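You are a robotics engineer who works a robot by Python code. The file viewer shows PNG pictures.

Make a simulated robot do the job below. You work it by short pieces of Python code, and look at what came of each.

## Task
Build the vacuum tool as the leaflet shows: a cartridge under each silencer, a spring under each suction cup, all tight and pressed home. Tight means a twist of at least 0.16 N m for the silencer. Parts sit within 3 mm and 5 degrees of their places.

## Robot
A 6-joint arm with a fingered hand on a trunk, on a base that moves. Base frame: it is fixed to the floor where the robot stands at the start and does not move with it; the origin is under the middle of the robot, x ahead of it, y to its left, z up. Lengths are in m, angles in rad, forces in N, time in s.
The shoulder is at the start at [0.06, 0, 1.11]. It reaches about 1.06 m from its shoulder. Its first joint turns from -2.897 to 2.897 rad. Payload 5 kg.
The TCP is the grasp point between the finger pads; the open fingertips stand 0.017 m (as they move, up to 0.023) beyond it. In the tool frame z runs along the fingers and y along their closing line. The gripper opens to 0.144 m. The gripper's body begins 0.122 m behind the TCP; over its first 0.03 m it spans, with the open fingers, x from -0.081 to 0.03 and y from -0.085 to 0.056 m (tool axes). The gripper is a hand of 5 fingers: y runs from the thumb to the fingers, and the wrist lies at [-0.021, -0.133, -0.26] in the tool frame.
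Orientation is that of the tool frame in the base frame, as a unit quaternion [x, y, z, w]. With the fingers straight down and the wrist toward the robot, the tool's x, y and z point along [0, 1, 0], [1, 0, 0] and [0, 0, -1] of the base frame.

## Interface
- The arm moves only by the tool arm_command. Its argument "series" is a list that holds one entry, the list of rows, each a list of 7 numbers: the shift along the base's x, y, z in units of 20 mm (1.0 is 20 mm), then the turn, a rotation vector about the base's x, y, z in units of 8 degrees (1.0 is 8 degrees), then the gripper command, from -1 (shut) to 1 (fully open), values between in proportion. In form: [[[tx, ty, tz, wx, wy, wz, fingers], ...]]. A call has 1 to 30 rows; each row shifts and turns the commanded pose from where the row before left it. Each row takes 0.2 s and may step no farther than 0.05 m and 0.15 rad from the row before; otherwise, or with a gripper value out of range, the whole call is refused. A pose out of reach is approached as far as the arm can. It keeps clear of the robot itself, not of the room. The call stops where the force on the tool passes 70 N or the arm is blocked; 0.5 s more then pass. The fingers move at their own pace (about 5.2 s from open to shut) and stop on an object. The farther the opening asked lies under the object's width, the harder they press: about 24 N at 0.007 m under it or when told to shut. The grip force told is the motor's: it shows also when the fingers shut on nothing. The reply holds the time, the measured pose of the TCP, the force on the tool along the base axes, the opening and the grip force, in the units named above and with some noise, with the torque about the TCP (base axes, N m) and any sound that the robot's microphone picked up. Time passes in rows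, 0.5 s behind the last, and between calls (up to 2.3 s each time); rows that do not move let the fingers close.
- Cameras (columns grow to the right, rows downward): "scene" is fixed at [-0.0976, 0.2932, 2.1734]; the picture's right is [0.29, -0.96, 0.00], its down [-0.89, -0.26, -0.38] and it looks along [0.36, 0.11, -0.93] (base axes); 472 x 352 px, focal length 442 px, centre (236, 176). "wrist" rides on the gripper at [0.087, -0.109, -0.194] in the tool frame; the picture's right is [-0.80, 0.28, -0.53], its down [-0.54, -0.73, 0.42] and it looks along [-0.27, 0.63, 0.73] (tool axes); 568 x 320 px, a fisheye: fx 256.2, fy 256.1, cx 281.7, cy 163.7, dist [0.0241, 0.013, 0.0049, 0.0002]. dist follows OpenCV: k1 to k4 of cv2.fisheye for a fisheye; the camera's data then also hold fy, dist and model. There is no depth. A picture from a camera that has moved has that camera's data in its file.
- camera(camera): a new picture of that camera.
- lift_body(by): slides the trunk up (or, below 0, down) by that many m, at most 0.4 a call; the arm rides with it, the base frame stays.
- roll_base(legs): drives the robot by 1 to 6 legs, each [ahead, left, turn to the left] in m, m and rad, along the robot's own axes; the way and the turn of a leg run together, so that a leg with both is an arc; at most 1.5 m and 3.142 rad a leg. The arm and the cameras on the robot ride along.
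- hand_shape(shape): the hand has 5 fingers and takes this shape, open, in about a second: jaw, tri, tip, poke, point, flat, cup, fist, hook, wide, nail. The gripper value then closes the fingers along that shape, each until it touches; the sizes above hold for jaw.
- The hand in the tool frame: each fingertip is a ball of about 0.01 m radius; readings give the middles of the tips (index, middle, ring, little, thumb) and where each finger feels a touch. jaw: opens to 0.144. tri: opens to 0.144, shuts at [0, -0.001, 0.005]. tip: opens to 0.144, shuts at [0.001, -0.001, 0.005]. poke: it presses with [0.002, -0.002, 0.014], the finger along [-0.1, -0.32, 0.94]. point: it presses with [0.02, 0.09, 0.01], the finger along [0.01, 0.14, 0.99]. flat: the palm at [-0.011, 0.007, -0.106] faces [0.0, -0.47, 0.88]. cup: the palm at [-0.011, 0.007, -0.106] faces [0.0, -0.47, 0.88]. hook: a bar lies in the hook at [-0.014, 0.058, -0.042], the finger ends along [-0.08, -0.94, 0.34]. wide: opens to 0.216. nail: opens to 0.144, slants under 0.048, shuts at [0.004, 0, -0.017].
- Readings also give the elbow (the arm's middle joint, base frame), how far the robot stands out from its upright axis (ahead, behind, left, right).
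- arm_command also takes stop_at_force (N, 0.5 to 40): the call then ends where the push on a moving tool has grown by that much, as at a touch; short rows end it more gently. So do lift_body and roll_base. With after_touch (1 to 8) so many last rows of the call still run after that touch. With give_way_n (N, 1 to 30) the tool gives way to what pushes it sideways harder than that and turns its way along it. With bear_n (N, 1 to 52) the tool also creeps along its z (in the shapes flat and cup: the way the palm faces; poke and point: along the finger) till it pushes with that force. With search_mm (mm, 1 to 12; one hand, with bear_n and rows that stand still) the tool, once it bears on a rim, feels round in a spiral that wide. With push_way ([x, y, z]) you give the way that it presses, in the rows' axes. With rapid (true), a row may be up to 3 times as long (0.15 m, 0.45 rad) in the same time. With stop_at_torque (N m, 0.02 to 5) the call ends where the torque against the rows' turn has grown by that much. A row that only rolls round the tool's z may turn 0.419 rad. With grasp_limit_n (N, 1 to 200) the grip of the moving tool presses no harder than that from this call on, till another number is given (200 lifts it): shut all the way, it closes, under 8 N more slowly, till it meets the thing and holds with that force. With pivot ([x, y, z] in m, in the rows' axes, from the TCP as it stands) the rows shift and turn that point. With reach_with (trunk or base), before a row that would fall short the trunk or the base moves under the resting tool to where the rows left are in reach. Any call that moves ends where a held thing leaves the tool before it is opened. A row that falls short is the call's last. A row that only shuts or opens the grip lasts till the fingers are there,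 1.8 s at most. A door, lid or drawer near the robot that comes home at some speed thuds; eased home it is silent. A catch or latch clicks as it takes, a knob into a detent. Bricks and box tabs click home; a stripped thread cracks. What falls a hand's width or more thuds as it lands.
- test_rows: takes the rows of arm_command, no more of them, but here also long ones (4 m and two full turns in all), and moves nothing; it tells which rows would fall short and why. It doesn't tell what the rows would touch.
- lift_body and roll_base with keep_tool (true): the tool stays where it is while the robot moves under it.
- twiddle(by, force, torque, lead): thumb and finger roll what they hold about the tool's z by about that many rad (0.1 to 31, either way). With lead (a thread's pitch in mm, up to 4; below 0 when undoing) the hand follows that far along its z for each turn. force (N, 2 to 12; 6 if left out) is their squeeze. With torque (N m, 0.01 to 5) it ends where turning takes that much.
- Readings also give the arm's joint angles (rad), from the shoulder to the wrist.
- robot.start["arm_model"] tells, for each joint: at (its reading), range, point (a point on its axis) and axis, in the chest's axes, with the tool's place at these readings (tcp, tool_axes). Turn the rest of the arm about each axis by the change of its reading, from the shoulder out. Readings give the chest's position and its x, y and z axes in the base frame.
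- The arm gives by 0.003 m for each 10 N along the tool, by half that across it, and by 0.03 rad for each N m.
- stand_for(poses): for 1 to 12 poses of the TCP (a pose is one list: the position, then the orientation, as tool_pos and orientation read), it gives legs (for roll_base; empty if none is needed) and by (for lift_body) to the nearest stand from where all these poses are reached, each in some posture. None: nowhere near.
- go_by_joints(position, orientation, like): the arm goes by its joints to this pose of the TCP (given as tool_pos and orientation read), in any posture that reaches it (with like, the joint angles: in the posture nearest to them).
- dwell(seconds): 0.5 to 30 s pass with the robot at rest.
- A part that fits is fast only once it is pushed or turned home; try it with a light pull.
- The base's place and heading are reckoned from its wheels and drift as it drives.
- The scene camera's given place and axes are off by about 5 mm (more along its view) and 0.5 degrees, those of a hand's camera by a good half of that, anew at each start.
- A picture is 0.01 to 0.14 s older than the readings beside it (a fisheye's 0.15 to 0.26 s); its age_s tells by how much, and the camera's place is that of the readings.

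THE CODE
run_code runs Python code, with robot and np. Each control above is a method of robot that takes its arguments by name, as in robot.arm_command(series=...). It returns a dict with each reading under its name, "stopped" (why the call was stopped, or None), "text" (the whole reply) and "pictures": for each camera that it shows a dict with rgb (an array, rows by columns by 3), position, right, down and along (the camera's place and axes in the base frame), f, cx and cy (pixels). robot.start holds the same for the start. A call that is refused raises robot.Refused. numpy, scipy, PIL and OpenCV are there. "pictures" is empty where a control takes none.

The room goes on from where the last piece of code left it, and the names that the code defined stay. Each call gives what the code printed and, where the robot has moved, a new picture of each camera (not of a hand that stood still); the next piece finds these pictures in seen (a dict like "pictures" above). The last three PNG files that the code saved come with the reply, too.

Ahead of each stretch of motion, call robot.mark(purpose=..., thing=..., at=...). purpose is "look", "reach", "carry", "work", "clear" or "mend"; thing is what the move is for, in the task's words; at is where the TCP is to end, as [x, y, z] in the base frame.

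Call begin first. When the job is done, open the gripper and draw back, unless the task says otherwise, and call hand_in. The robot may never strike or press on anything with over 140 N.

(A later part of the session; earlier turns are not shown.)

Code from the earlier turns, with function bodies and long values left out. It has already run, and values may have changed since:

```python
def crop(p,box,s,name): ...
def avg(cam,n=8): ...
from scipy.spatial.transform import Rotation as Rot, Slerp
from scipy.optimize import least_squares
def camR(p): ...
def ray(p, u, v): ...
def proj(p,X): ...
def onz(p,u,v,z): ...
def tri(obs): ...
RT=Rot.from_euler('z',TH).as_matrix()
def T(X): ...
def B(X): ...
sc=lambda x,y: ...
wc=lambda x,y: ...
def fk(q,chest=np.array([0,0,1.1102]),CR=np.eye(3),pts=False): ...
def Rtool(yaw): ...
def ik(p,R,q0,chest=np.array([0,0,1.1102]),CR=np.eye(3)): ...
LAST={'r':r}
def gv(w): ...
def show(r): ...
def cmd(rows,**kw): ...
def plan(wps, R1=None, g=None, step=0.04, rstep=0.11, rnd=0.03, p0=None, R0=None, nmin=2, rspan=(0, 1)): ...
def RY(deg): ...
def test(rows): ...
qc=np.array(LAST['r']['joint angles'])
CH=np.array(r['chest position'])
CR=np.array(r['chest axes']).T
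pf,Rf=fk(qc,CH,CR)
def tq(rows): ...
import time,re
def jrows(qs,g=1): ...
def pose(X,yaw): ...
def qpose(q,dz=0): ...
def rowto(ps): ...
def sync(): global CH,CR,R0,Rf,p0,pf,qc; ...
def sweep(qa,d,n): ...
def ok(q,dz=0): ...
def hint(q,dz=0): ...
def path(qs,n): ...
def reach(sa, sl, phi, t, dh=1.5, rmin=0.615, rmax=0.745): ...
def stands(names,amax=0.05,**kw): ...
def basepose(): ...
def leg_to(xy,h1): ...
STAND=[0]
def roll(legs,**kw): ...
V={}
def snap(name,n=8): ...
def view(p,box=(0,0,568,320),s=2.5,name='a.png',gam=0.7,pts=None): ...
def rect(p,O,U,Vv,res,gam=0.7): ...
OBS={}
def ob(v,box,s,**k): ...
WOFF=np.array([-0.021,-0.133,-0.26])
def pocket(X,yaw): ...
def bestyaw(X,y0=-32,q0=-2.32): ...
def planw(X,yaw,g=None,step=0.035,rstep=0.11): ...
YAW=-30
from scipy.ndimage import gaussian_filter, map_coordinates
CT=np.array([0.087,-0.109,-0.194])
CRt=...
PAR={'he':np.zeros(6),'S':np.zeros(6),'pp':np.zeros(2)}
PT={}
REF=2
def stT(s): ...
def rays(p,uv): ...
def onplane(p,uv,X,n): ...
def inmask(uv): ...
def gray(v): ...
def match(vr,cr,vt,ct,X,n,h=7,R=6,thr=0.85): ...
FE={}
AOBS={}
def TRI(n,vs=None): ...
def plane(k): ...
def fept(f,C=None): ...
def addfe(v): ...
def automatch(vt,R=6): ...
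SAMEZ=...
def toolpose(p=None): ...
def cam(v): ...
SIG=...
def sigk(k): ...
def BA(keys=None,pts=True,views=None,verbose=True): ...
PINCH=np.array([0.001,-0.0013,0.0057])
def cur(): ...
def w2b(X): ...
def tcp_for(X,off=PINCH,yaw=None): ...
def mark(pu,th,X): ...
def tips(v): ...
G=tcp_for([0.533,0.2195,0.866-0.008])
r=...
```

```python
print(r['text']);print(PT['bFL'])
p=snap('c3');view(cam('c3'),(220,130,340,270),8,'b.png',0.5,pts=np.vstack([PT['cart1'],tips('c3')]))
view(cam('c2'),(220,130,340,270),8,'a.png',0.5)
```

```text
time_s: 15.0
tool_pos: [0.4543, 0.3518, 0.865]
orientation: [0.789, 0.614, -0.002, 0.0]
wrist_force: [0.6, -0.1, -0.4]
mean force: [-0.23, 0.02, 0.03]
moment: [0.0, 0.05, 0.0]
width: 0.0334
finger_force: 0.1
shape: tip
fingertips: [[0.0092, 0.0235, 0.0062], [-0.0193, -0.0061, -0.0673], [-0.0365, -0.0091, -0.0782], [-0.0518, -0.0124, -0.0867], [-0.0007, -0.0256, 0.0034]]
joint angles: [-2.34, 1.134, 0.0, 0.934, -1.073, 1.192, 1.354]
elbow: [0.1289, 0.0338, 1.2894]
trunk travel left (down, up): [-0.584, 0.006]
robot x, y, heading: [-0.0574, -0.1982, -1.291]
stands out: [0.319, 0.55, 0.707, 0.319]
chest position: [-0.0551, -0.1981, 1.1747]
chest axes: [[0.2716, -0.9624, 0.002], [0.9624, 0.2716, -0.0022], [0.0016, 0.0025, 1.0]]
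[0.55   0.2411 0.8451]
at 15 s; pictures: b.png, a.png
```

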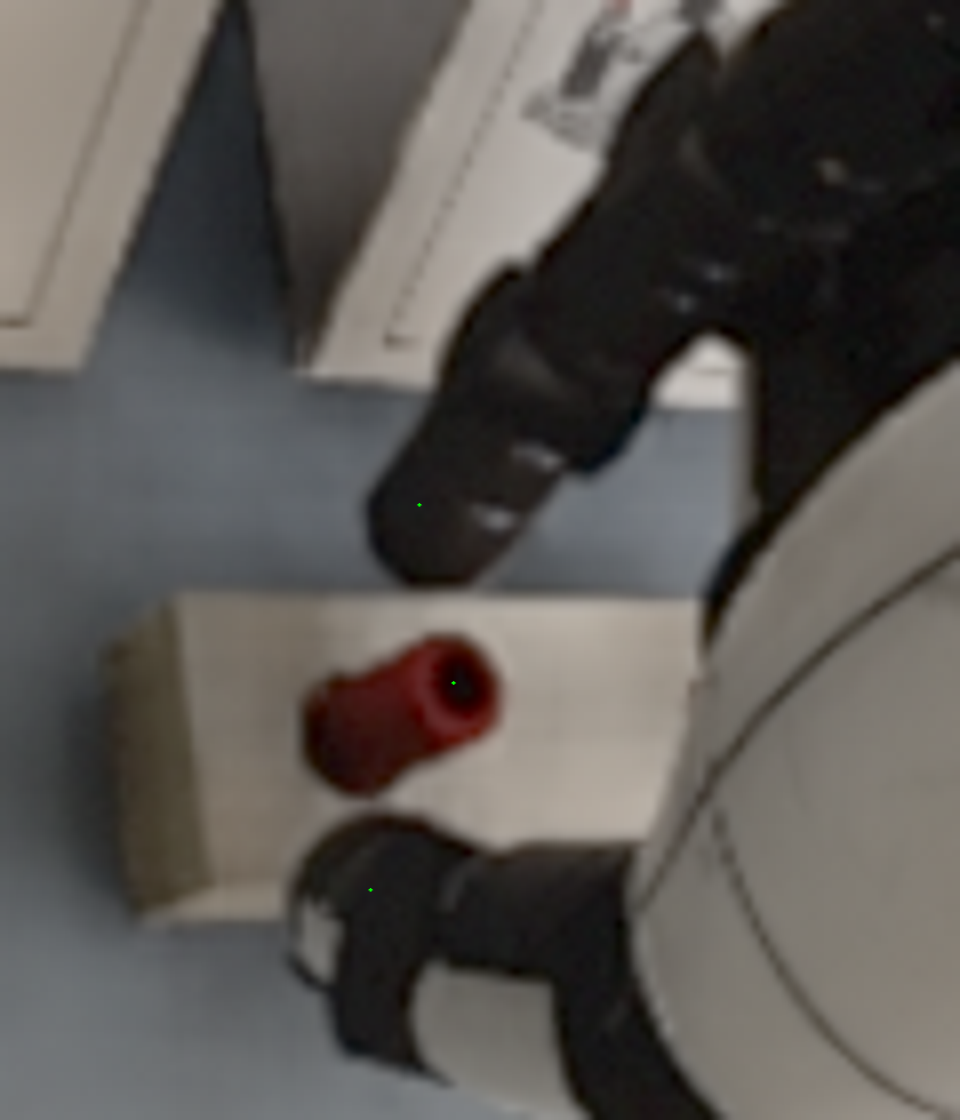

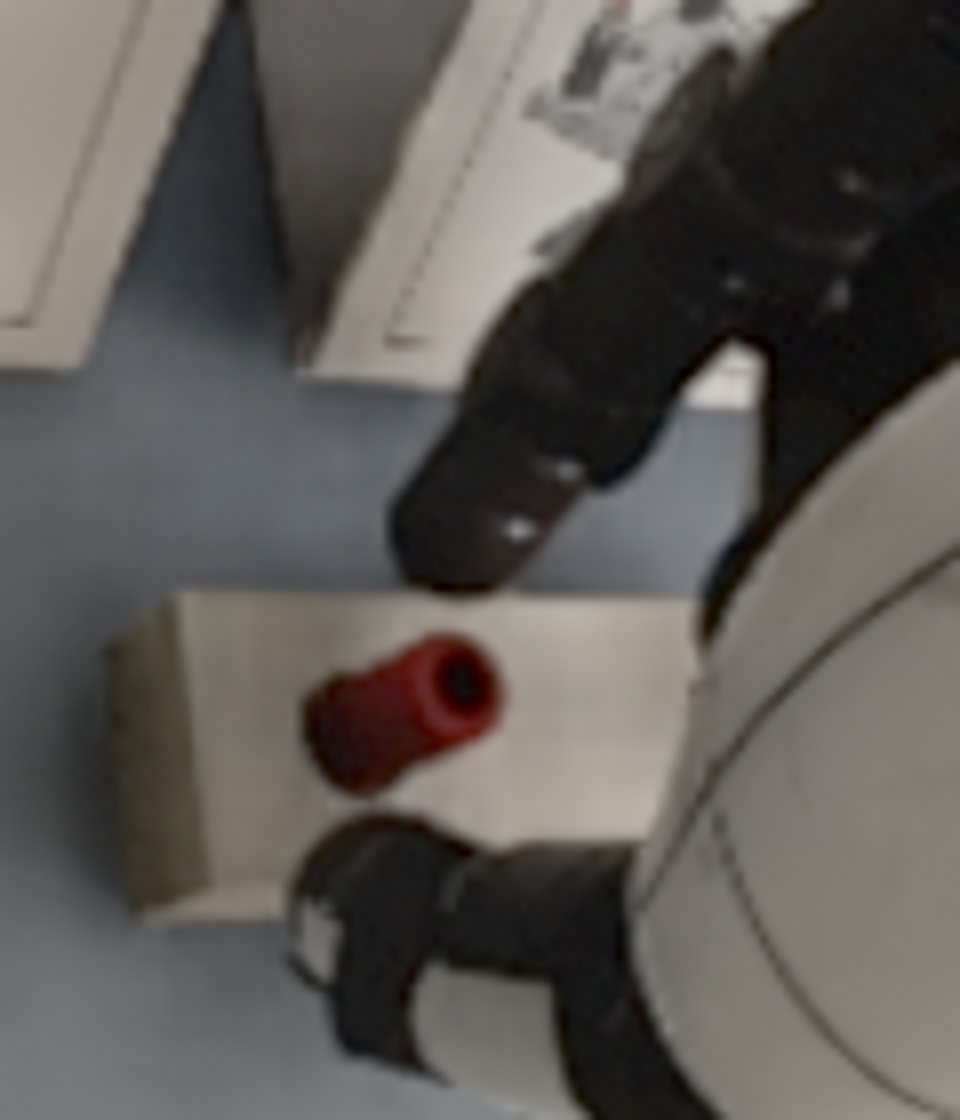

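```python
r=cmd([[0,0,0.15,0,0,0,-1]]+[[0,0,0,0,0,0,-1]]*2,grasp_limit_n=14);print(r['fingertips'])
p=snap('c4');view(cam('c4'),(220,160,330,270),10,'b.png',0.5,pts=np.vstack([PT['cart1'],tips('c4')]))
```

```text
t 16.0 T [0.533  0.2177 0.8675] yawT -29.9 zT [-0.004 -0.002 -1.   ] F_T [ 0.6 -0.8  1.5] M [0.0, 0.02, -0.02] w 0.0323 ff 0.1 stop None
   | mean force: [0.06, -0.12, 0.08]
   | joints allow a turn about the tool's z of: [0.349, 0.0]
[[0.0081, 0.0277, 0.0064], [-0.0193, -0.0061, -0.0673], [-0.0372, -0.0102, -0.0775], [-0.0518, -0.0124, -0.0867], [-0.0001, -0.0163, 0.0041]]
at 17 s; pictures: scene, wrist, b.png
```

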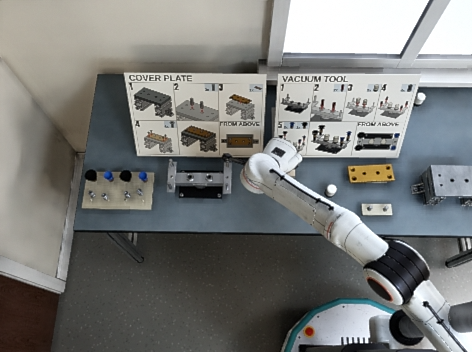

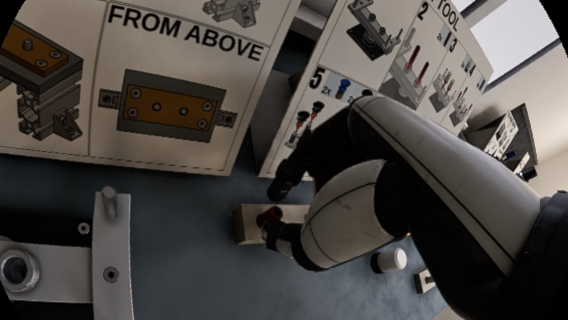

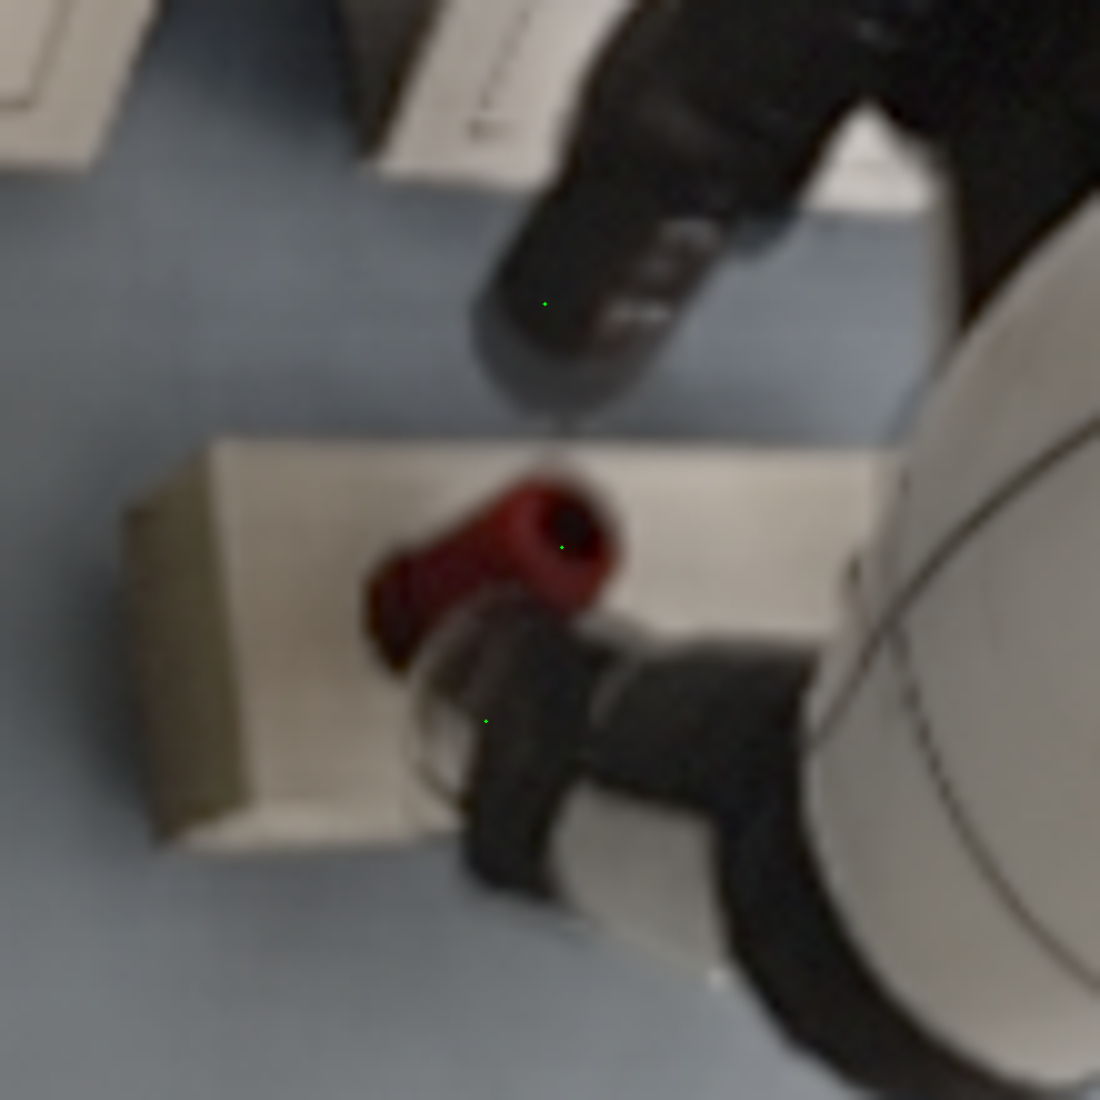

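```python
r=robot.dwell(seconds=0.5);LAST['r']=r;print(r['text'])
p=snap('c4',3);view(cam('c4'),(220,100,390,290),6,'b.png',0.45,pts=np.vstack([PT['cart1'],tips('c4')]))
```

```text
time_s: 17.3
tool_pos: [0.4507, 0.353, 0.8668]
orientation: [0.789, 0.615, -0.002, -0.001]
wrist_force: [-6.3, 1.3, -0.5]
mean force: [-6.2, 1.36, -0.2]
moment: [-0.01, 0.02, 0.01]
width: 0.0277
finger_force: 14.2
shape: tip
fingertips: [[0.0058, 0.0202, 0.0031], [-0.0157, -0.0059, -0.081], [-0.0359, -0.0089, -0.0891], [-0.053, -0.0081, -0.0981], [-0.0002, -0.0107, 0.0025]]
touch: [[0.005, 0.0118, 0.0017], -, -, -, [0.0034, -0.0022, 0.0028]]
joint angles: [-2.342, 1.127, 0.0, 0.939, -1.072, 1.194, 1.353]
elbow: [0.1274, 0.0326, 1.2893]
trunk travel left (down, up): [-0.584, 0.006]
robot x, y, heading: [-0.0575, -0.1982, -1.291]
stands out: [0.319, 0.551, 0.706, 0.319]
chest position: [-0.0556, -0.1979, 1.1746]
chest axes: [[0.2718, -0.9624, 0.0022], [0.9624, 0.2718, -0.0019], [0.0012, 0.0026, 1.0]]
at 17 s; pictures: scene, wrist, b.png
```

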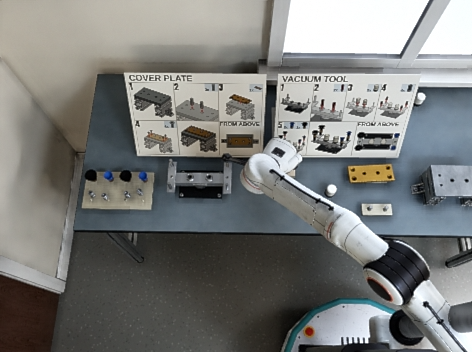

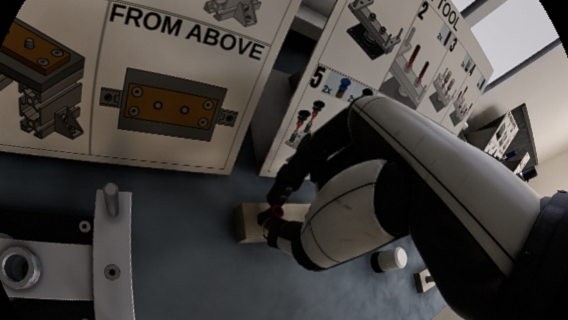

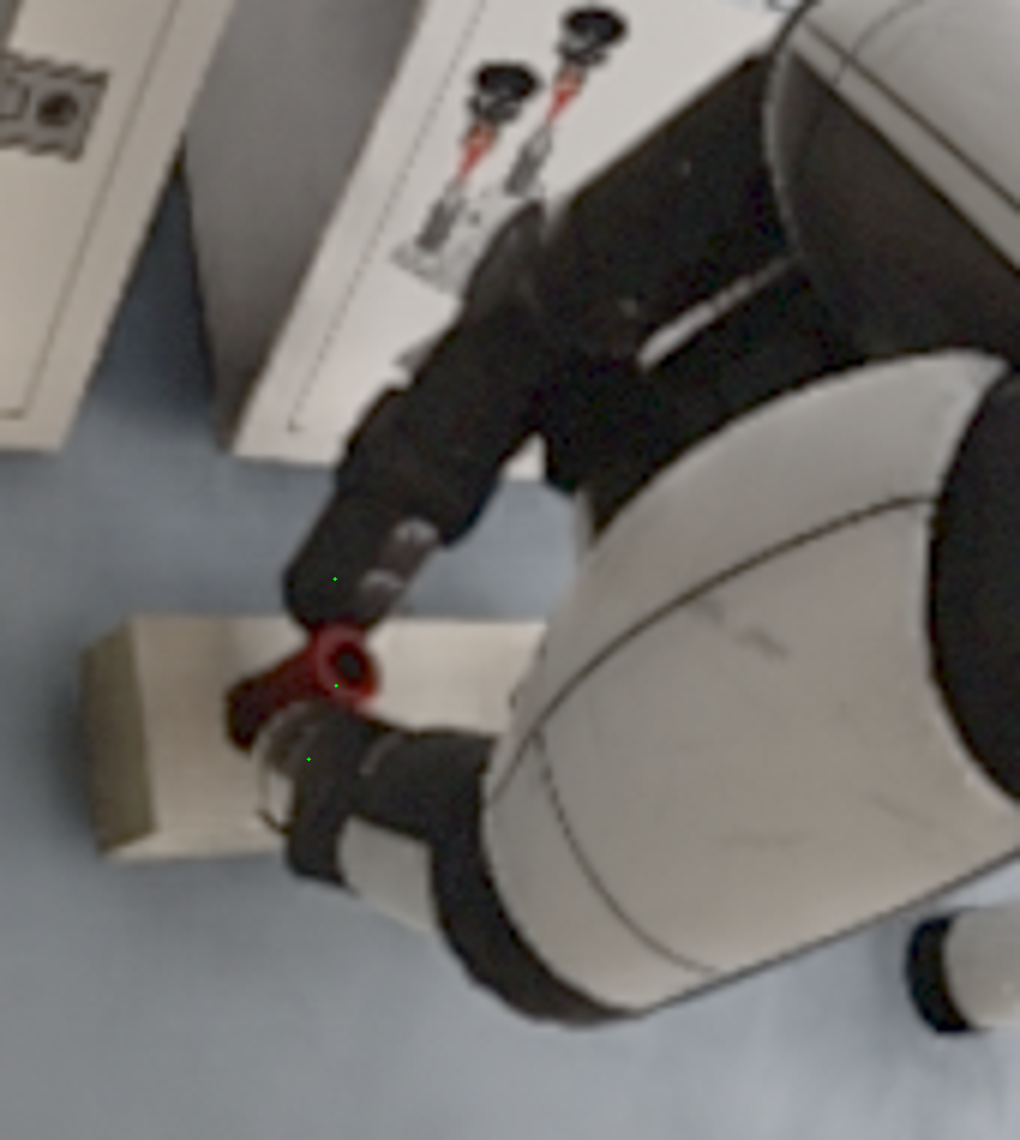

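```python
r=robot.dwell(seconds=0.6);LAST['r']=r;show(r);print(r['fingertips'])
```

```text
t 17.9 T [0.5309 0.2185 0.8683] yawT -29.8 zT [-0.005  0.002 -1.   ] F_T [-4.7  4.1  1.1] M [0.02, 0.06, 0.04] w 0.0212 ff 14.0 stop None
   | mean force: [-6.29, 1.66, 0.74]
   | touch: [[0.0029, 0.0106, 0.0024], -, -, -, [0.0008, -0.0017, 0.0036]]
[[0.0029, 0.0186, 0.0029], [-0.013, -0.0034, -0.0826], [-0.0357, -0.0055, -0.0927], [-0.0523, -0.0077, -0.1], [-0.0024, -0.0102, 0.003]]
at 18 s; pictures: scene, wrist
```

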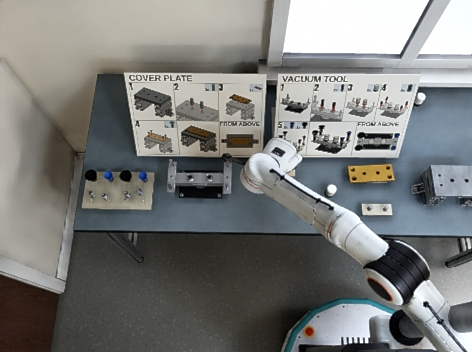

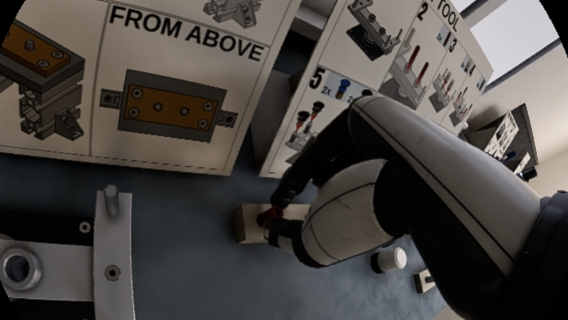

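```python
mark('carry','cartridge',w2b([0.484,0.477,0.91]))
yv=RY(YAW)[:,1]
rows=[list(-yv*0.002/.02)+[0,0,0,-1]]*2+[[0,0,z,0,0,0,-1] for z in (.15,.3,.4,.5,.6,.8,1,1,.7,.3)]
r=cmd(rows);print(r['fingertips'],r['joint angles'])
p=snap('c5',4);view(cam('c5'),(200,160,330,290),9,'b.png',0.5,pts=tips('c5'))
```

```text
t 19.7 T [0.5304 0.2192 0.901 ] yawT -29.9 zT [-0.003  0.001 -1.   ] F_T [-0.3 -0.1  0.7] M [-0.01, 0.0, -0.02] w 0.0106 ff 0.1 stop stopped in row 7: the held thing left the tool; the commanded pose is now the measured one
   | joints allow a turn about the tool's z of: [0.349, 0.0]
   | stopped in row 7: the held thing left the tool; the commanded pose is now the measured one
[[0.0004, 0.0211, 0.0058], [-0.0122, -0.0066, -0.0676], [-0.0358, -0.0097, -0.0791], [-0.0524, -0.0122, -0.0882], [0.0002, -0.0067, 0.0037]] [-2.346, 1.075, 0.0, 0.949, -1.07, 1.236, 1.311]
at 20 s; pictures: scene, wrist, b.png
```

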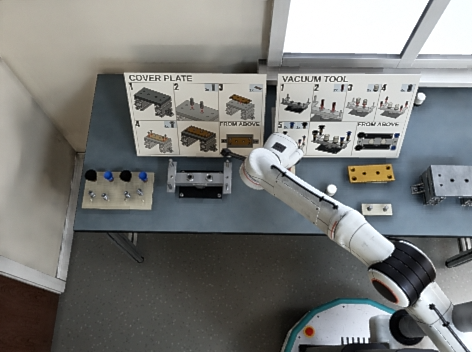

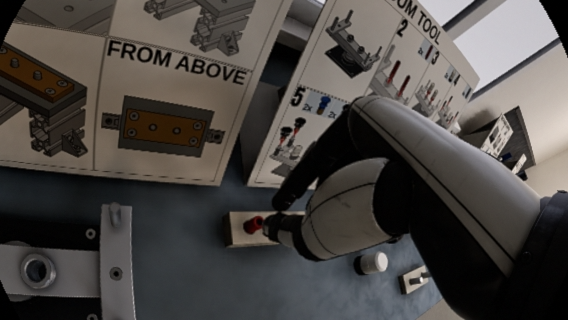

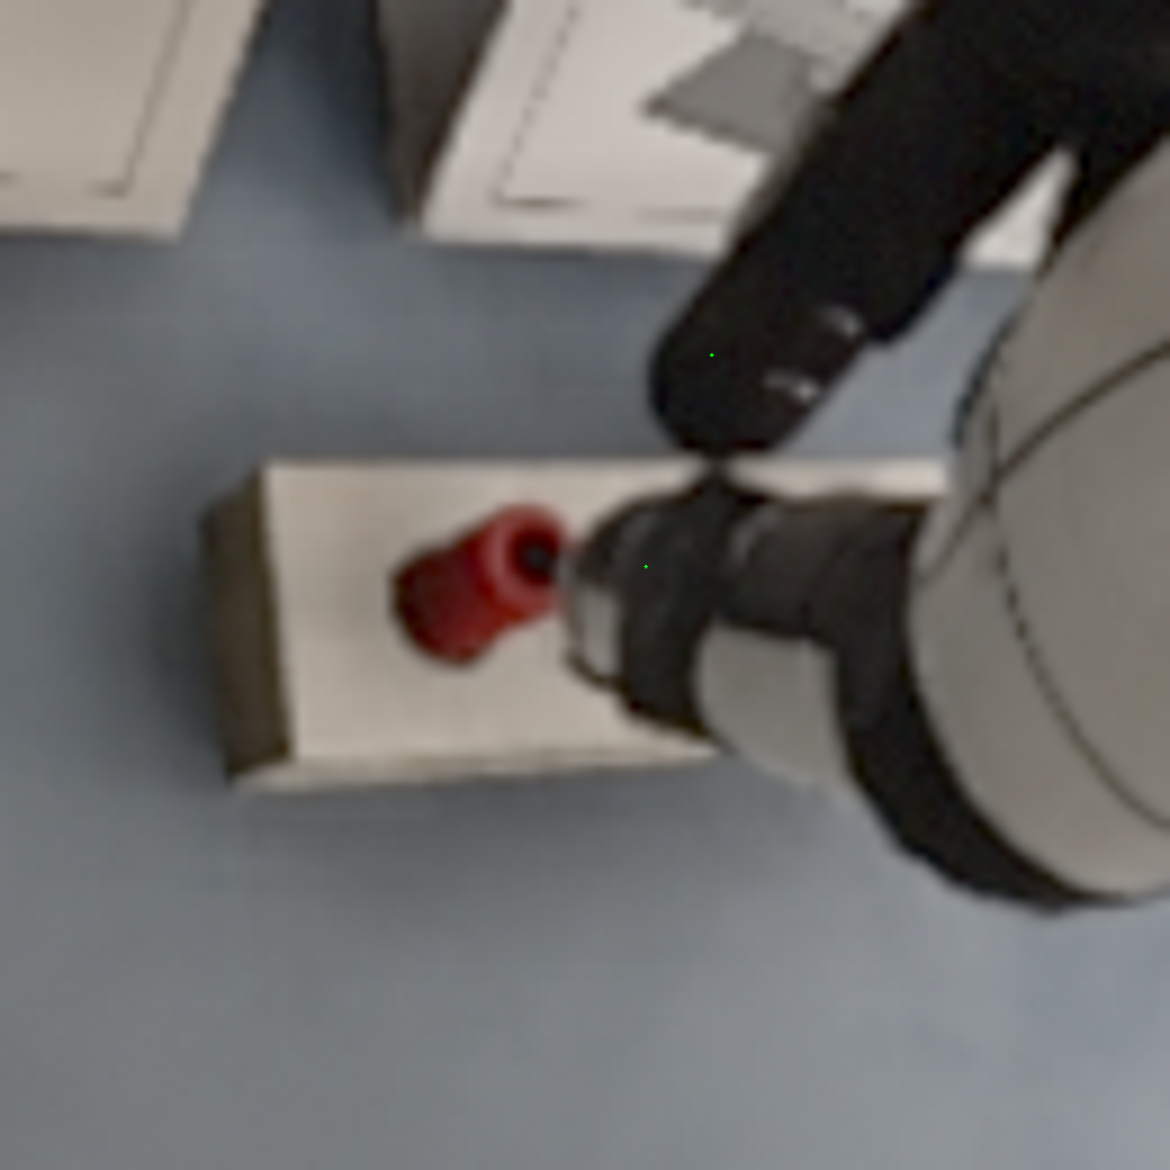

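```python
mark('mend','cartridge',G)
def fing(r): print('   idx',r['fingertips'][0],'thumb',r['fingertips'][4],'mid',r['fingertips'][1],'ring',r['fingertips'][2])
for i in range(3):
    r=cmd([[0,0,0,0,0,0,gv(0.004)]]);fing(r)
p=snap('c6',3);view(cam('c6'),(220,100,390,290),6,'b.png',0.4,pts=tips('c6'))
```

```text
t 21.0 T [0.5299 0.2202 0.9003] yawT -29.9 zT [-0.003  0.003 -1.   ] F_T [ 0.5 -0.5 -0.7] M [-0.02, 0.01, 0.03] w 0.0048 ff 0.1 stop None
   | mean force: [-0.13, 0.12, 0.2]
   | joints allow a turn about the tool's z of: [0.349, 0.0]
   idx [0.0015, 0.0122, 0.0054] thumb [0.0003, -0.0135, 0.0044] mid [-0.0125, -0.0059, -0.0666] ring [-0.0358, -0.0097, -0.0791]
t 21.3 T [0.5298 0.2202 0.9002] yawT -29.9 zT [-0.003  0.001 -1.   ] F_T [-0.6  0.1 -0.4] M [-0.02, 0.0, 0.0] w 0.0048 ff 0.0 stop None
   | mean force: [-0.06, 0.06, 0.25]
   | joints allow a turn about the tool's z of: [0.349, 0.0]
   idx [0.0015, 0.0122, 0.0054] thumb [0.0003, -0.0135, 0.0044] mid [-0.0125, -0.0059, -0.0666] ring [-0.0358, -0.0097, -0.0791]
t 21.6 T [0.5299 0.2202 0.9002] yawT -29.9 zT [-0.003  0.001 -1.   ] F_T [ 0.  -0.3 -0.7] M [0.0, 0.0, 0.01] w 0.0048 ff 0.1 stop None
   | mean force: [-0.2, -0.31, -0.3]
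   | joints allow a turn about the tool's z of: [0.349, 0.0]
   idx [0.0015, 0.0122, 0.0054] thumb [0.0003, -0.0135, 0.0044] mid [-0.0125, -0.0059, -0.0666] ring [-0.0358, -0.0097, -0.0791]
at 22 s; pictures: scene, wrist, b.png
```

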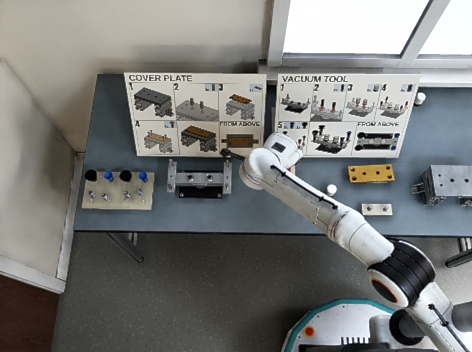

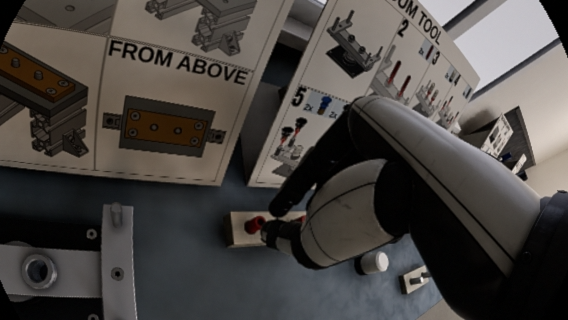

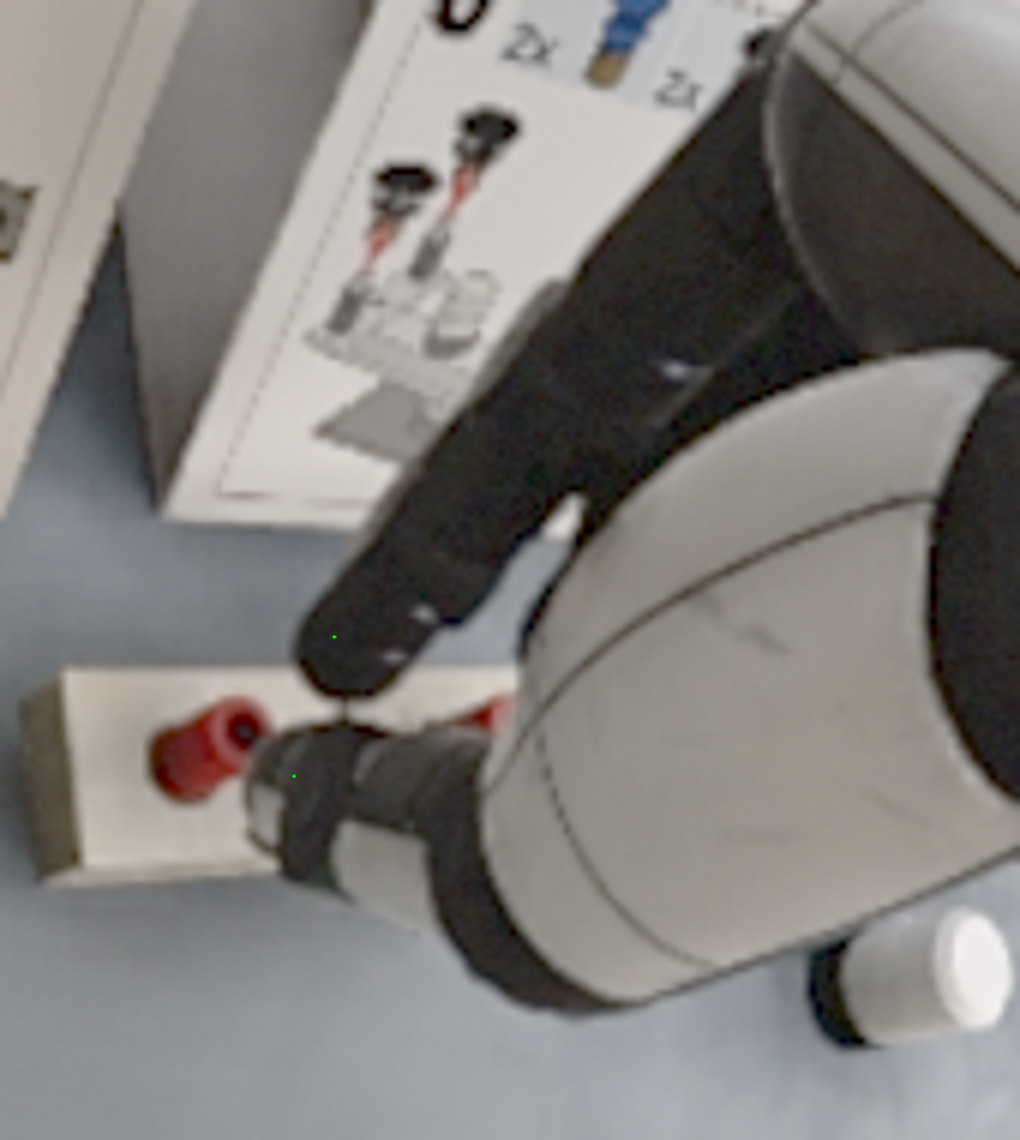

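```python
def toolcam():
    p=dict(V['c1']);R=CRt@Rot.from_rotvec(PAR['he'][3:]).as_matrix();p['position']=CT+PAR['he'][:3];p['right'],p['down'],p['along']=R.T
    p['cx']=p['cx']+PAR['pp'][0];p['cy']=p['cy']+PAR['pp'][1];return p
def fit_ball(v,c,r0,angs):
    g=gray(v)**.5;pts=[]
    for a in np.radians(angs):
        d=np.array([np.cos(a),np.sin(a)]);t=np.arange(r0-4,r0+4,.1);u=c+t[:,None]*d-.5
        s=map_coordinates(gray(v),[u[:,1],u[:,0]],order=3);pts.append(c+d*t[np.argmax(np.gradient(s))])
    pts=np.array(pts);s=least_squares(lambda x:np.linalg.norm(pts-x[:2],axis=1)-x[2],np.r_[c,r0],loss='soft_l1',f_scale=.3);return s.x,s.fun.std()
FT=[]
for v,c in [('c1',(282.2,195.4)),('c5',(280.8,202.2)),('c6',(278,207.3)),('c3',(274.6,194.7)),('t2',(296,160.5)),('t1',(296,160.5))]:
    x,e=fit_ball(v,np.array(c),8.5,np.arange(60,215,8));X=np.array(V[v]['r']['fingertips'][0]);print(v,x,round(e,2),x[:2]-proj(toolcam(),X),x[2]/256*np.linalg.norm(X-CT))
    FT.append((X,x[:2]))
for v in ('t1','t2','c1','c2','c3','c4','c5','c6'):
    p=V[v];R=Rot.from_quat(p['r']['orientation']).as_matrix();print(v,(p['position']-p['r']['tool_pos'])@R-CT,Rot.from_matrix(R.T@camR(p)@CRt.T).as_rotvec())
```

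```text
c1 [282.2038 195.2637   9.4011] 0.13 [3.0715 0.7986] 0.009399570081847726
c5 [280.7639 202.5162   9.1111] 0.79 [1.6711 3.0628] 0.009027946121590679
c6 [277.8487 208.2359   9.3925] 0.26 [2.1092 2.0864] 0.009117945121627061
c3 [275.1532 195.0954   9.6314] 0.7 [2.7169 1.9881] 0.009494705751508316
t2 [296.2842 160.8183   8.7083] 0.16 [4.4593 1.7608] 0.009716692932212934
t1 [296.2787 160.7947   8.7154] 0.17 [4.4538 1.7372] 0.00972465790250494
t1 [-0.0009  0.0008  0.0015] [-0.0002 -0.0012  0.0009]
t2 [ 0.0011 -0.0006  0.0011] [ 0.0015 -0.0005 -0.0005]
c1 [0.0001 0.0005 0.0021] [-0.0007  0.0016 -0.0005]
c2 [0.0004 0.0008 0.0015] [0.0014 0.001  0.0011]
c3 [0.0005 0.0008 0.0014] [0.0014 0.001  0.0011]
c4 [ 0.0009  0.0014 -0.0003] [ 0.0002  0.     -0.0004]
c5 [ 0.0006 -0.0003  0.0009] [-0.0009 -0.0017 -0.0003]
c6 [ 0.0003 -0.0002  0.0013] [-0.001  -0.0032  0.0006]
at 22 s; pictures: none, as the robot has not moved
```

```python
FT.pop()
def sigk(k): return SIG.get(k,np.r_[[.0008]*3,[.002]*3] if isinstance(k,str) else np.array([.02,.02,.03]))
def BA(keys=None,pts=True,views=None,verbose=True):
    vs=views or sorted({v for v,n in OBS}|{v for v,f in AOBS})
    names=sorted({n for v,n in OBS if sum(m==n and w in vs for w,m in OBS)>1}) if pts else []
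    for n in names:
        if n not in PT: PT[n]=TRI(n)[0]
    if keys is None: keys=['he','S','pl','pp']+sorted({V[v]['stand'] for v in vs}-{-1,REF})+['v_'+v for v in vs if v!='S']
    for k in keys: PAR.setdefault(k,0*sigk(k))
    mo={v:[n for (w,n) in OBS if w==v and n in PT] for v in vs};ao={v:[f for (w,f) in AOBS if w==v] for v in vs}
    MU={v:np.array([OBS[(v,n)] for n in mo[v]]) for v in vs};AU={v:np.array([AOBS[(v,f)] for f in ao[v]]) for v in vs}
    rv=sorted({FE[f][::2] for f in FE});fi={v:[f for f in FE if FE[f][::2]==v] for v in rv};fu={v:np.array([FE[f][1] for f in fi[v]]) for v in rv}
    def rob(e): return np.sign(e)*np.sqrt(4*np.log1p(e*e/4))
    def f(x,rep=False):
        i=0
        for k in keys: n=len(PAR[k]);PAR[k]=x[i:i+n].copy();i+=n
        for n in names: PT[n]=x[i:i+3].copy();i+=3
        C={v:cam(v) for v in set(vs)|{v for v,k in rv}};FX=np.zeros((len(FE),3));out=[]
        for v in rv: FX[fi[v]]=onplane(C[v[0]],fu[v],*plane(v[1]))
        for v in vs:
            s=''
            if mo[v]:
                e=(proj(C[v],np.array([PT[n] for n in mo[v]]))-MU[v]).reshape(-1,2);out.append(rob(e.ravel()/.25));s+=' man %d rms %.2f'%(len(e),np.sqrt((e**2).mean()))+str([(n,d.round(1).tolist()) for n,d in zip(mo[v],e) if abs(d).max()>.6])
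            if ao[v]:
                e=proj(C[v],FX[ao[v]])-AU[v];out.append(rob(e.ravel()/.15));s+=' auto %d med %.2f'%(len(e),np.median(abs(e)))
            if rep: print(v,s)
        for k in keys: out.append((PAR[k]-PRI.get(k,0))/sigk(k))
        if 'he' in keys:
            e=proj(toolcam(),np.array([a for a,b in FT]))-np.array([b for a,b in FT]);out.append(e.ravel()/.8)
            if rep: print('tips',e.round(1).tolist())
        if names:
            for g in SAMEZ:
                z=np.array([PT[n][2] for n in g if n in PT])
                if len(z)>1: out.append((z-z.mean())/.0002)
        return np.concatenate(out)
    x0=np.concatenate([PAR[k] for k in keys]+[PT[n] for n in names])
    s=least_squares(f,x0,x_scale='jac',max_nfev=60);f(s.x,verbose);sd=np.sqrt(np.diag(np.linalg.pinv(s.jac.T@s.jac)));i=0
    for k in keys:
        n=len(PAR[k])
        if verbose: print(k,PAR[k],*(() if str(k).startswith('v_') else ('+-',sd[i:i+n])))
        i+=n
    return s.cost
PRI={}
print(automatch('c6'),automatch('c3'))
ob('c6',(220,100),6,bFL=(62,669),bNL=(83,866),cart1=(245,731))
t0=time.time();print(BA(),time.time()-t0)
for n in ['cart1','cart2','bFL','portL','portR','sL','sR','sil1','FR','pNR','cR1','L2BL']: print(n,PT[n])
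def toolw(v):
    c=cam(v);t=toolcam();R=camR(c)@camR(t).T;return c['position']-R@t['position'],R
for v in ('c1','c2','c3','c6'):
    tp,tR=toolw(v);print(v,tp,toolpose(V[v])[0],T(V[v]['r']['tool_pos']),'cart in tool',(PT['cart1']-tp)@tR)
```

```text
142 136
S  man 27 rms 0.21[('cL3', [-0.7, 0.5])]
c1  man 18 rms 0.21[('L1BR', [-0.5, 0.6]), ('L2BL', [-0.7, 0.2])] auto 27 med 0.03
c2  man 2 rms 0.18[] auto 135 med 0.04
c3  auto 136 med 0.04
c6  man 3 rms 0.17[] auto 142 med 0.03
t1  man 26 rms 0.21[('sil1', [0.8, -0.0])] auto 131 med 0.05
t2  man 19 rms 0.12[] auto 27 med 0.09
tips [[-0.4, 1.0], [1.0, -1.2], [0.6, -0.2], [-0.0, -0.2], [-1.9, -0.1]]
he [-0.     -0.0011  0.0022  0.0038  0.0048 -0.0055] +- [0.0007 0.001  0.0013 0.0026 0.0023 0.0033]
S [-0.0126  0.0029  0.0116 -0.0038 -0.0074 -0.0142] +- [0.0063 0.0064 0.005  0.0046 0.0045 0.004 ]
pl [ 0.6346 -0.027   0.5725  0.6322 -0.0145  0.5722] +- [0.0015 0.0043 0.0027 0.0015 0.0044 0.0031]
pp [ 0.0814 -0.0312] +- [0.3767 0.329 ]
1 [-0.0081  0.0046  0.0077] +- [0.0014 0.0016 0.0022]
v_c1 [-0.0004 -0.0011  0.0002 -0.0004 -0.0009 -0.0009]
v_c2 [-0.0002  0.0004 -0.0004 -0.0009 -0.0011 -0.0008]
v_c3 [-0.0002  0.0002 -0.0004 -0.0007 -0.0012 -0.0008]
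v_c6 [ 0.0006 -0.0006  0.0006  0.0016 -0.0005 -0.0013]
v_t1 [-0.      0.     -0.0004  0.0006  0.0016  0.    ]
v_t2 [0.0002 0.001  0.0003 0.0017 0.0024 0.003 ]
195.1371709233017 7.288012742996216
cart1 [0.5345 0.22   0.8667]
cart2 [0.5353 0.1598 0.8666]
bFL [0.5521 0.2421 0.8425]
portL [0.4843 0.4747 0.8906]
portR [0.4856 0.4146 0.8906]
sL [0.4837 0.5334 0.8878]
sR [0.4868 0.3566 0.8878]
sil1 [0.4688 0.0235 0.8622]
FR [0.5253 0.3572 0.9265]
pNR [0.4475 0.3832 0.8261]
cR1 [0.539  0.3693 0.8855]
L2BL [0.5912 0.2085 0.8223]
c1 [0.5381 0.2188 0.9128] [0.5385 0.22   0.9126] [0.5376 0.2199 0.9147] cart in tool [-0.0009 -0.0038  0.0461]
c2 [0.5331 0.2161 0.8628] [0.5332 0.2159 0.8631] [0.5326 0.2157 0.8648] cart in tool [ 0.004  -0.0008 -0.0039]
c3 [0.5331 0.2161 0.8631] [0.5332 0.216  0.8634] [0.5326 0.2157 0.865 ] cart in tool [ 0.0041 -0.0008 -0.0036]
c6 [0.5301 0.2195 0.8998] [0.5296 0.2199 0.8993] [0.5299 0.2202 0.9002] cart in tool [0.0027 0.0036 0.0331]
at 22 s; pictures: none, as the robot has not moved
```

```python
def reg(name,n=4,verbose=False):
    p=snap(name,n);s=p['stand'];PAR.pop('v_'+name,None)
    if s!=REF and s not in PAR:
        PAR[s]=PAR.get(max([k for k in PAR if isinstance(k,int) and k>REF],default=-5),np.zeros(3)).copy();PRI[s]=PAR[s].copy()
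        k0=automatch(name,R=14);BA(keys=[s],pts=False,views=[name],verbose=False)
        k=automatch(name,R=3);BA(keys=[s,'v_'+name],pts=False,views=[name],verbose=verbose);print('stand',s,PAR[s],k0)
    else:
        k=automatch(name,R=4);BA(keys=['v_'+name],pts=False,views=[name],verbose=verbose)
    tp,tR=toolw(name);LAST['v']=name;print(name,k,'matches; tool',tp,'z',tR[:,2].round(3),'corr',PAR['v_'+name]);return tp,tR
def RW(yaw=None): return Rtool(np.radians(YAW if yaw is None else yaw))
def goal(X,off=None,yaw=None):
    # base-frame TCP goal that puts tool point off on world point X, using the last registered picture
    off=PINCH if off is None else off
    v=LAST['v'];d=toolw(v)[0]-toolpose(V[v])[0] if V[v]['stand']==STAND[0] else 0
    return w2b(np.array(X)-d)-RY(YAW if yaw is None else yaw)@off
def intool(X,v=None):
    tp,tR=toolw(v or LAST['v']);return (np.array(X)-tp)@tR
LAST['v']='c6';PINCH=np.array([0.001,-0.001,0.005])
G=goal(PT['cart1']-[0,0,0.009]);mark('mend','cartridge',G)
r=cmd([[0,0,0,0,0,0,gv(0.026)]]+plan([G],RY(YAW),gv(0.026),step=0.014));fing(r)
reg('c7');print(intool(PT['cart1']))
view(cam('c7'),(220,160,330,270),9,'b.png',0.5,pts=PT['cart1'])
```

```text
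t 23.5 T [0.533  0.2188 0.8679] yawT -29.9 zT [-0.003  0.003 -1.   ] F_T [-0.   0.2 -0.3] M [-0.01, 0.01, -0.02] w 0.0263 ff 0.1 stop None
   | out of reach, approached as far as the arm can: row 6 (row 6: the arm would meet the robot's body; short by 0.003 m and 0.0 rad)
   | joints allow a turn about the tool's z of: [0.349, 0.0]
   idx [0.0007, 0.0224, 0.0058] thumb [-0.0001, -0.0245, 0.0035] mid [-0.0122, -0.0051, -0.0663] ring [-0.0358, -0.0097, -0.0791]
c7 137 matches; tool [0.5345 0.2188 0.8666] z [-0.004 -0.001 -1.   ] corr [ 0.0014  0.0002  0.0002 -0.0007 -0.0017 -0.0014]
[ 0.0011 -0.0006 -0.0001]
at 24 s; pictures: scene, wrist, b.png
```

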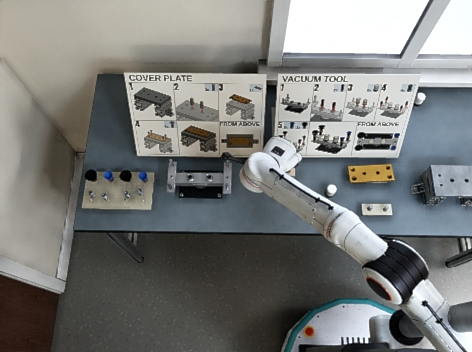

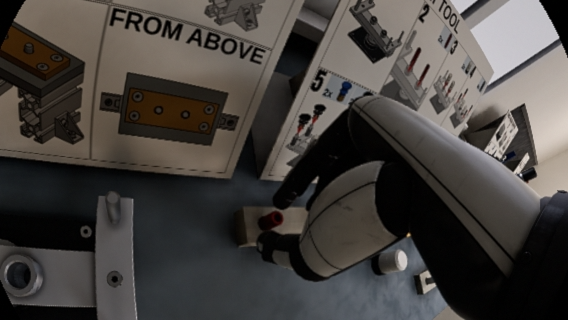

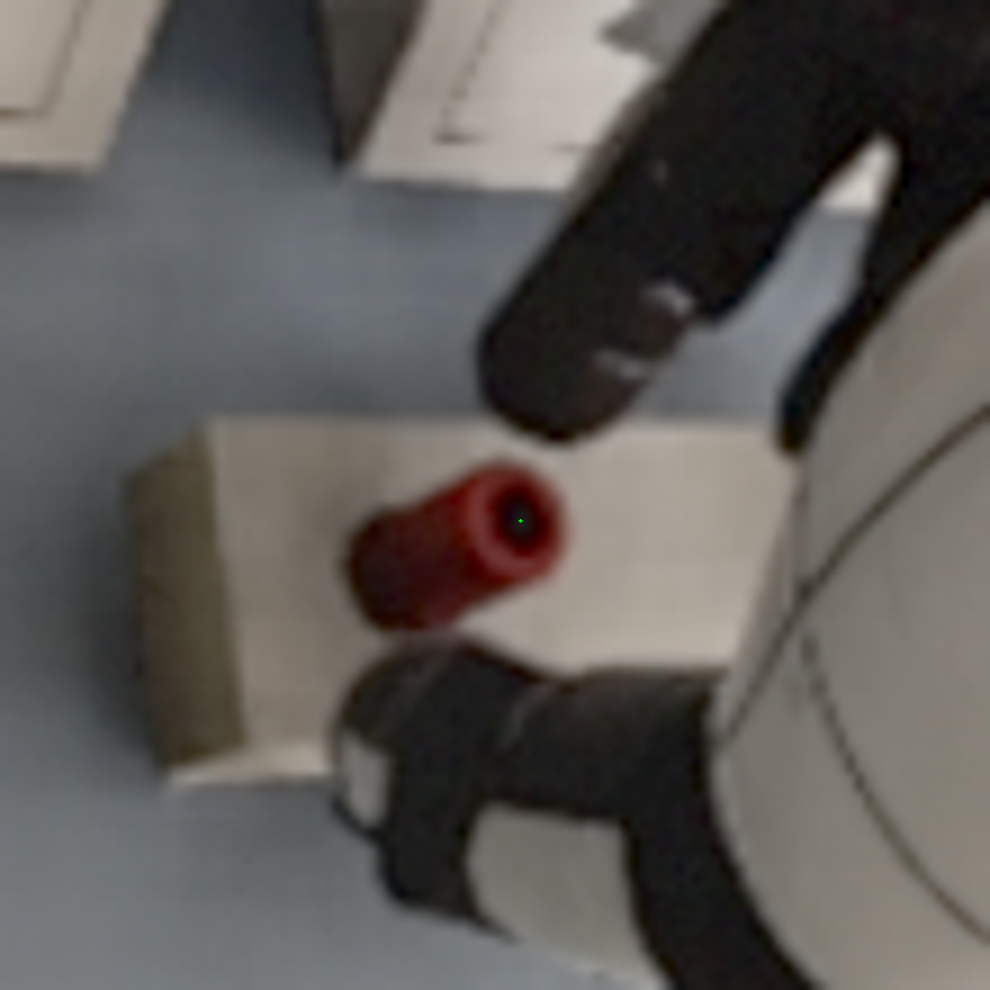

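```python
sync();print(qc,LAST['r']['trunk travel left (down, up)'])
def edge(q1,q3,to):
    qa=qc.copy();qa[0]=-2.32;qb=qa.copy();qb[1]=q1;qb[3]=q3;qe=qb.copy();qe[0]=to
    s=tq(jrows([qc,qa,qb,qe]));m=re.search(r'\(row (\d+):.*short by ([\d.]+) m',s)
    if not m: return s
    rr=np.linalg.norm(fk(qb,CH,CR)[0]-fk(qe,CH,CR)[0])
    return int(m.group(1)),round(to+(-2.32-to)*float(m.group(2))/rr,3)
for q1,q3 in [(0.8,1.5),(0.9,1.3),(1.0,1.1),(1.1,1.0),(1.2,.8),(1.3,.7)]: print(q1,edge(q1,q3,-2.40),edge(q1,q3,-2.24))
```

```text
[-2.342  1.138  0.     0.92  -1.073  1.203  1.344] [-0.583, 0.007]
0.8 (1, np.float64(-2.372)) (1, np.float64(-2.268))
0.9 (1, np.float64(-2.375)) (1, np.float64(-2.265))
1.0 (1, np.float64(-2.377)) (1, np.float64(-2.263))
1.1 (1, np.float64(-2.378)) (1, np.float64(-2.262))
1.2 (1, np.float64(-2.379)) (1, np.float64(-2.261))
1.3 (1, np.float64(-2.379)) (1, np.float64(-2.261))
at 24 s; pictures: scene, wrist
```

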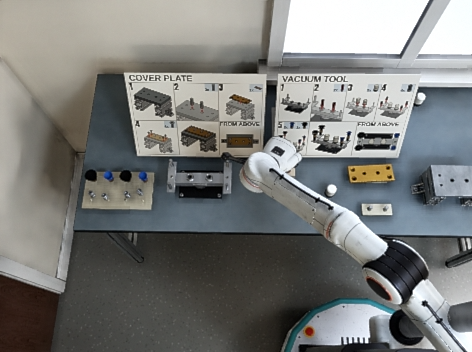

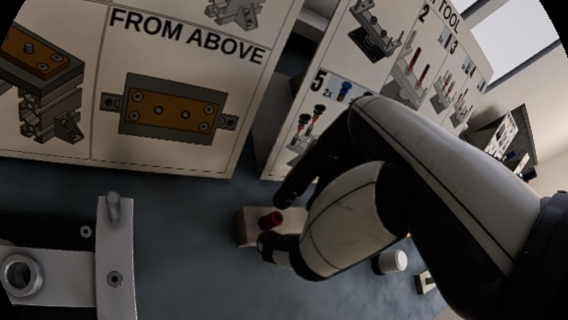

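```python
def short(rows):
    s=tq(rows);m=re.search(r'\(row (\d+): (.*?); short by ([\d.]+) m and ([\d.]+)',s);return m.groups() if m else s
for j in (0,1,3):
    for d in (-0.04,-0.015,0.015,0.04):
        q=qc.copy();q[j]+=d;print(j,d,round(np.linalg.norm(fk(q,CH,CR)[0]-pf),4),short(jrows([qc,q])))
for z in (-1,-.25,1,2.4): print(z,short([[0,0,z,0,0,0,0]]))
```

```text
0 -0.04 0.0314 ('1', "the arm would meet the robot's body", '0.012', '0.017')
0 -0.015 0.0118 every row is in reach
0 0.015 0.0118 ('1', "the arm would meet the robot's body", '0.012', '0.017')
0 0.04 0.0314 ('1', "the arm would meet the robot's body", '0.031', '0.035')
1 -0.04 0.0333 every row is in reach
1 -0.015 0.0125 every row is in reach
1 0.015 0.0125 every row is in reach
1 0.04 0.0333 every row is in reach
3 -0.04 0.0242 every row is in reach
3 -0.015 0.0091 every row is in reach
3 0.015 0.0091 every row is in reach
3 0.04 0.0242 every row is in reach
-1 every row is in reach
-0.25 every row is in reach
1 every row is in reach
2.4 every row is in reach
at 24 s; pictures: scene, wrist
```

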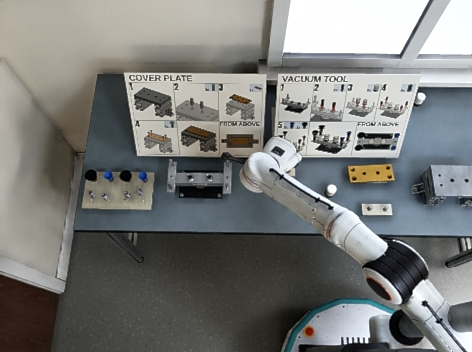

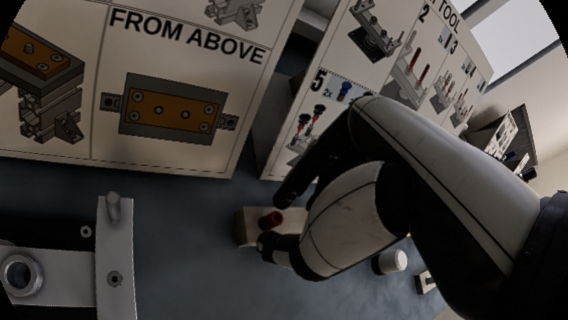

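```python
def nplane():
    b=basepose()[1]-LAST['r']['joint angles'][0];return np.array([-np.sin(b),np.cos(b),0])
def edge_dist():
    d=-nplane()*0.008+[0,0,0.04];s=short([list(d/.02)+[0,0,0,0]])
    return 0.008*(1-float(s[2])/np.linalg.norm(d)) if isinstance(s,tuple) else 0.008
def lock(rows,dn=0.0,R0=None):
    # add the yaw that keeps the wrist in the arm's plane (first joint still); dn: wanted wrist shift away from the mast
    n=nplane();R=cur()[1] if R0 is None else R0;p=np.zeros(3);w0=(R@WOFF)@n;out=[];k=0
    for row in rows:
        if np.abs(row[:6]).max()==0: out.append(list(row));continue
        k+=1;p=p+np.array(row[:3])*.02;Rr=Rot.from_rotvec(np.array(row[3:6])*np.radians(8)).as_matrix()@R;a=0.
        for it in range(8):
            w=Rot.from_euler('z',a).as_matrix()@Rr@WOFF;a-=((p+w)@n-w0-dn*min(1,k/3))/(np.cross([0,0,1],w)@n)
        Rn=Rot.from_euler('z',a).as_matrix()@Rr;out.append(list(row[:3])+list(Rot.from_matrix(Rn@R.T).as_rotvec()/np.radians(8))+[row[6]]);R=Rn
    LAST['Rend']=R;return out
def vrows(dzs,g=None): return [[0,0,z/.02,0,0,0,LAST['g'] if g is None else g] for z in dzs]
e=edge_dist();print(e)
rows=lock(vrows([-.0015]*3,gv(0.019)),dn=0.0015-e);print(np.array(rows));print(short(rows))
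r=cmd(rows);fing(r);print(r['joint angles'],edge_dist())
reg('c8');print(intool(PT['cart1']))
view(cam('c8'),(220,160,330,270),9,'b.png',0.5,pts=PT['cart1'])
```

```text
-4.076154066554416e-05
[[ 0.      0.     -0.075  -0.     -0.     -0.0679 -0.7361]
 [ 0.      0.     -0.075  -0.     -0.     -0.0694 -0.7361]
 [ 0.      0.     -0.075  -0.     -0.     -0.071  -0.7361]]
every row is in reach
t 24.6 T [0.5346 0.2191 0.8629] yawT -31.6 zT [ 0.  0. -1.] F_T [ 0.1 -0.4 -0.2] M [-0.03, 0.0, -0.01] w 0.0199 ff 7.0 stop None
   | touch: [[0.0026, 0.0059, 0.0038], -, -, -, [0.0017, -0.0089, 0.003]]
   | joints allow a turn about the tool's z of: [0.175, 0.0]
   idx [0.003, 0.0145, 0.0048] thumb [0.0, -0.0173, 0.0028] mid [-0.0119, -0.0051, -0.0717] ring [-0.0354, -0.0103, -0.0832]
[-2.346, 1.159, 0.0, 0.892, -1.08, 1.232, 1.354] 0.0017242836755781115
c8 133 matches; tool [0.5343 0.2184 0.8619] z [ 0.    -0.001 -1.   ] corr [ 0.0003 -0.      0.      0.0005 -0.0002 -0.0007]
[ 0.0014 -0.0008 -0.0048]
at 25 s; pictures: scene, wrist, b.png
```

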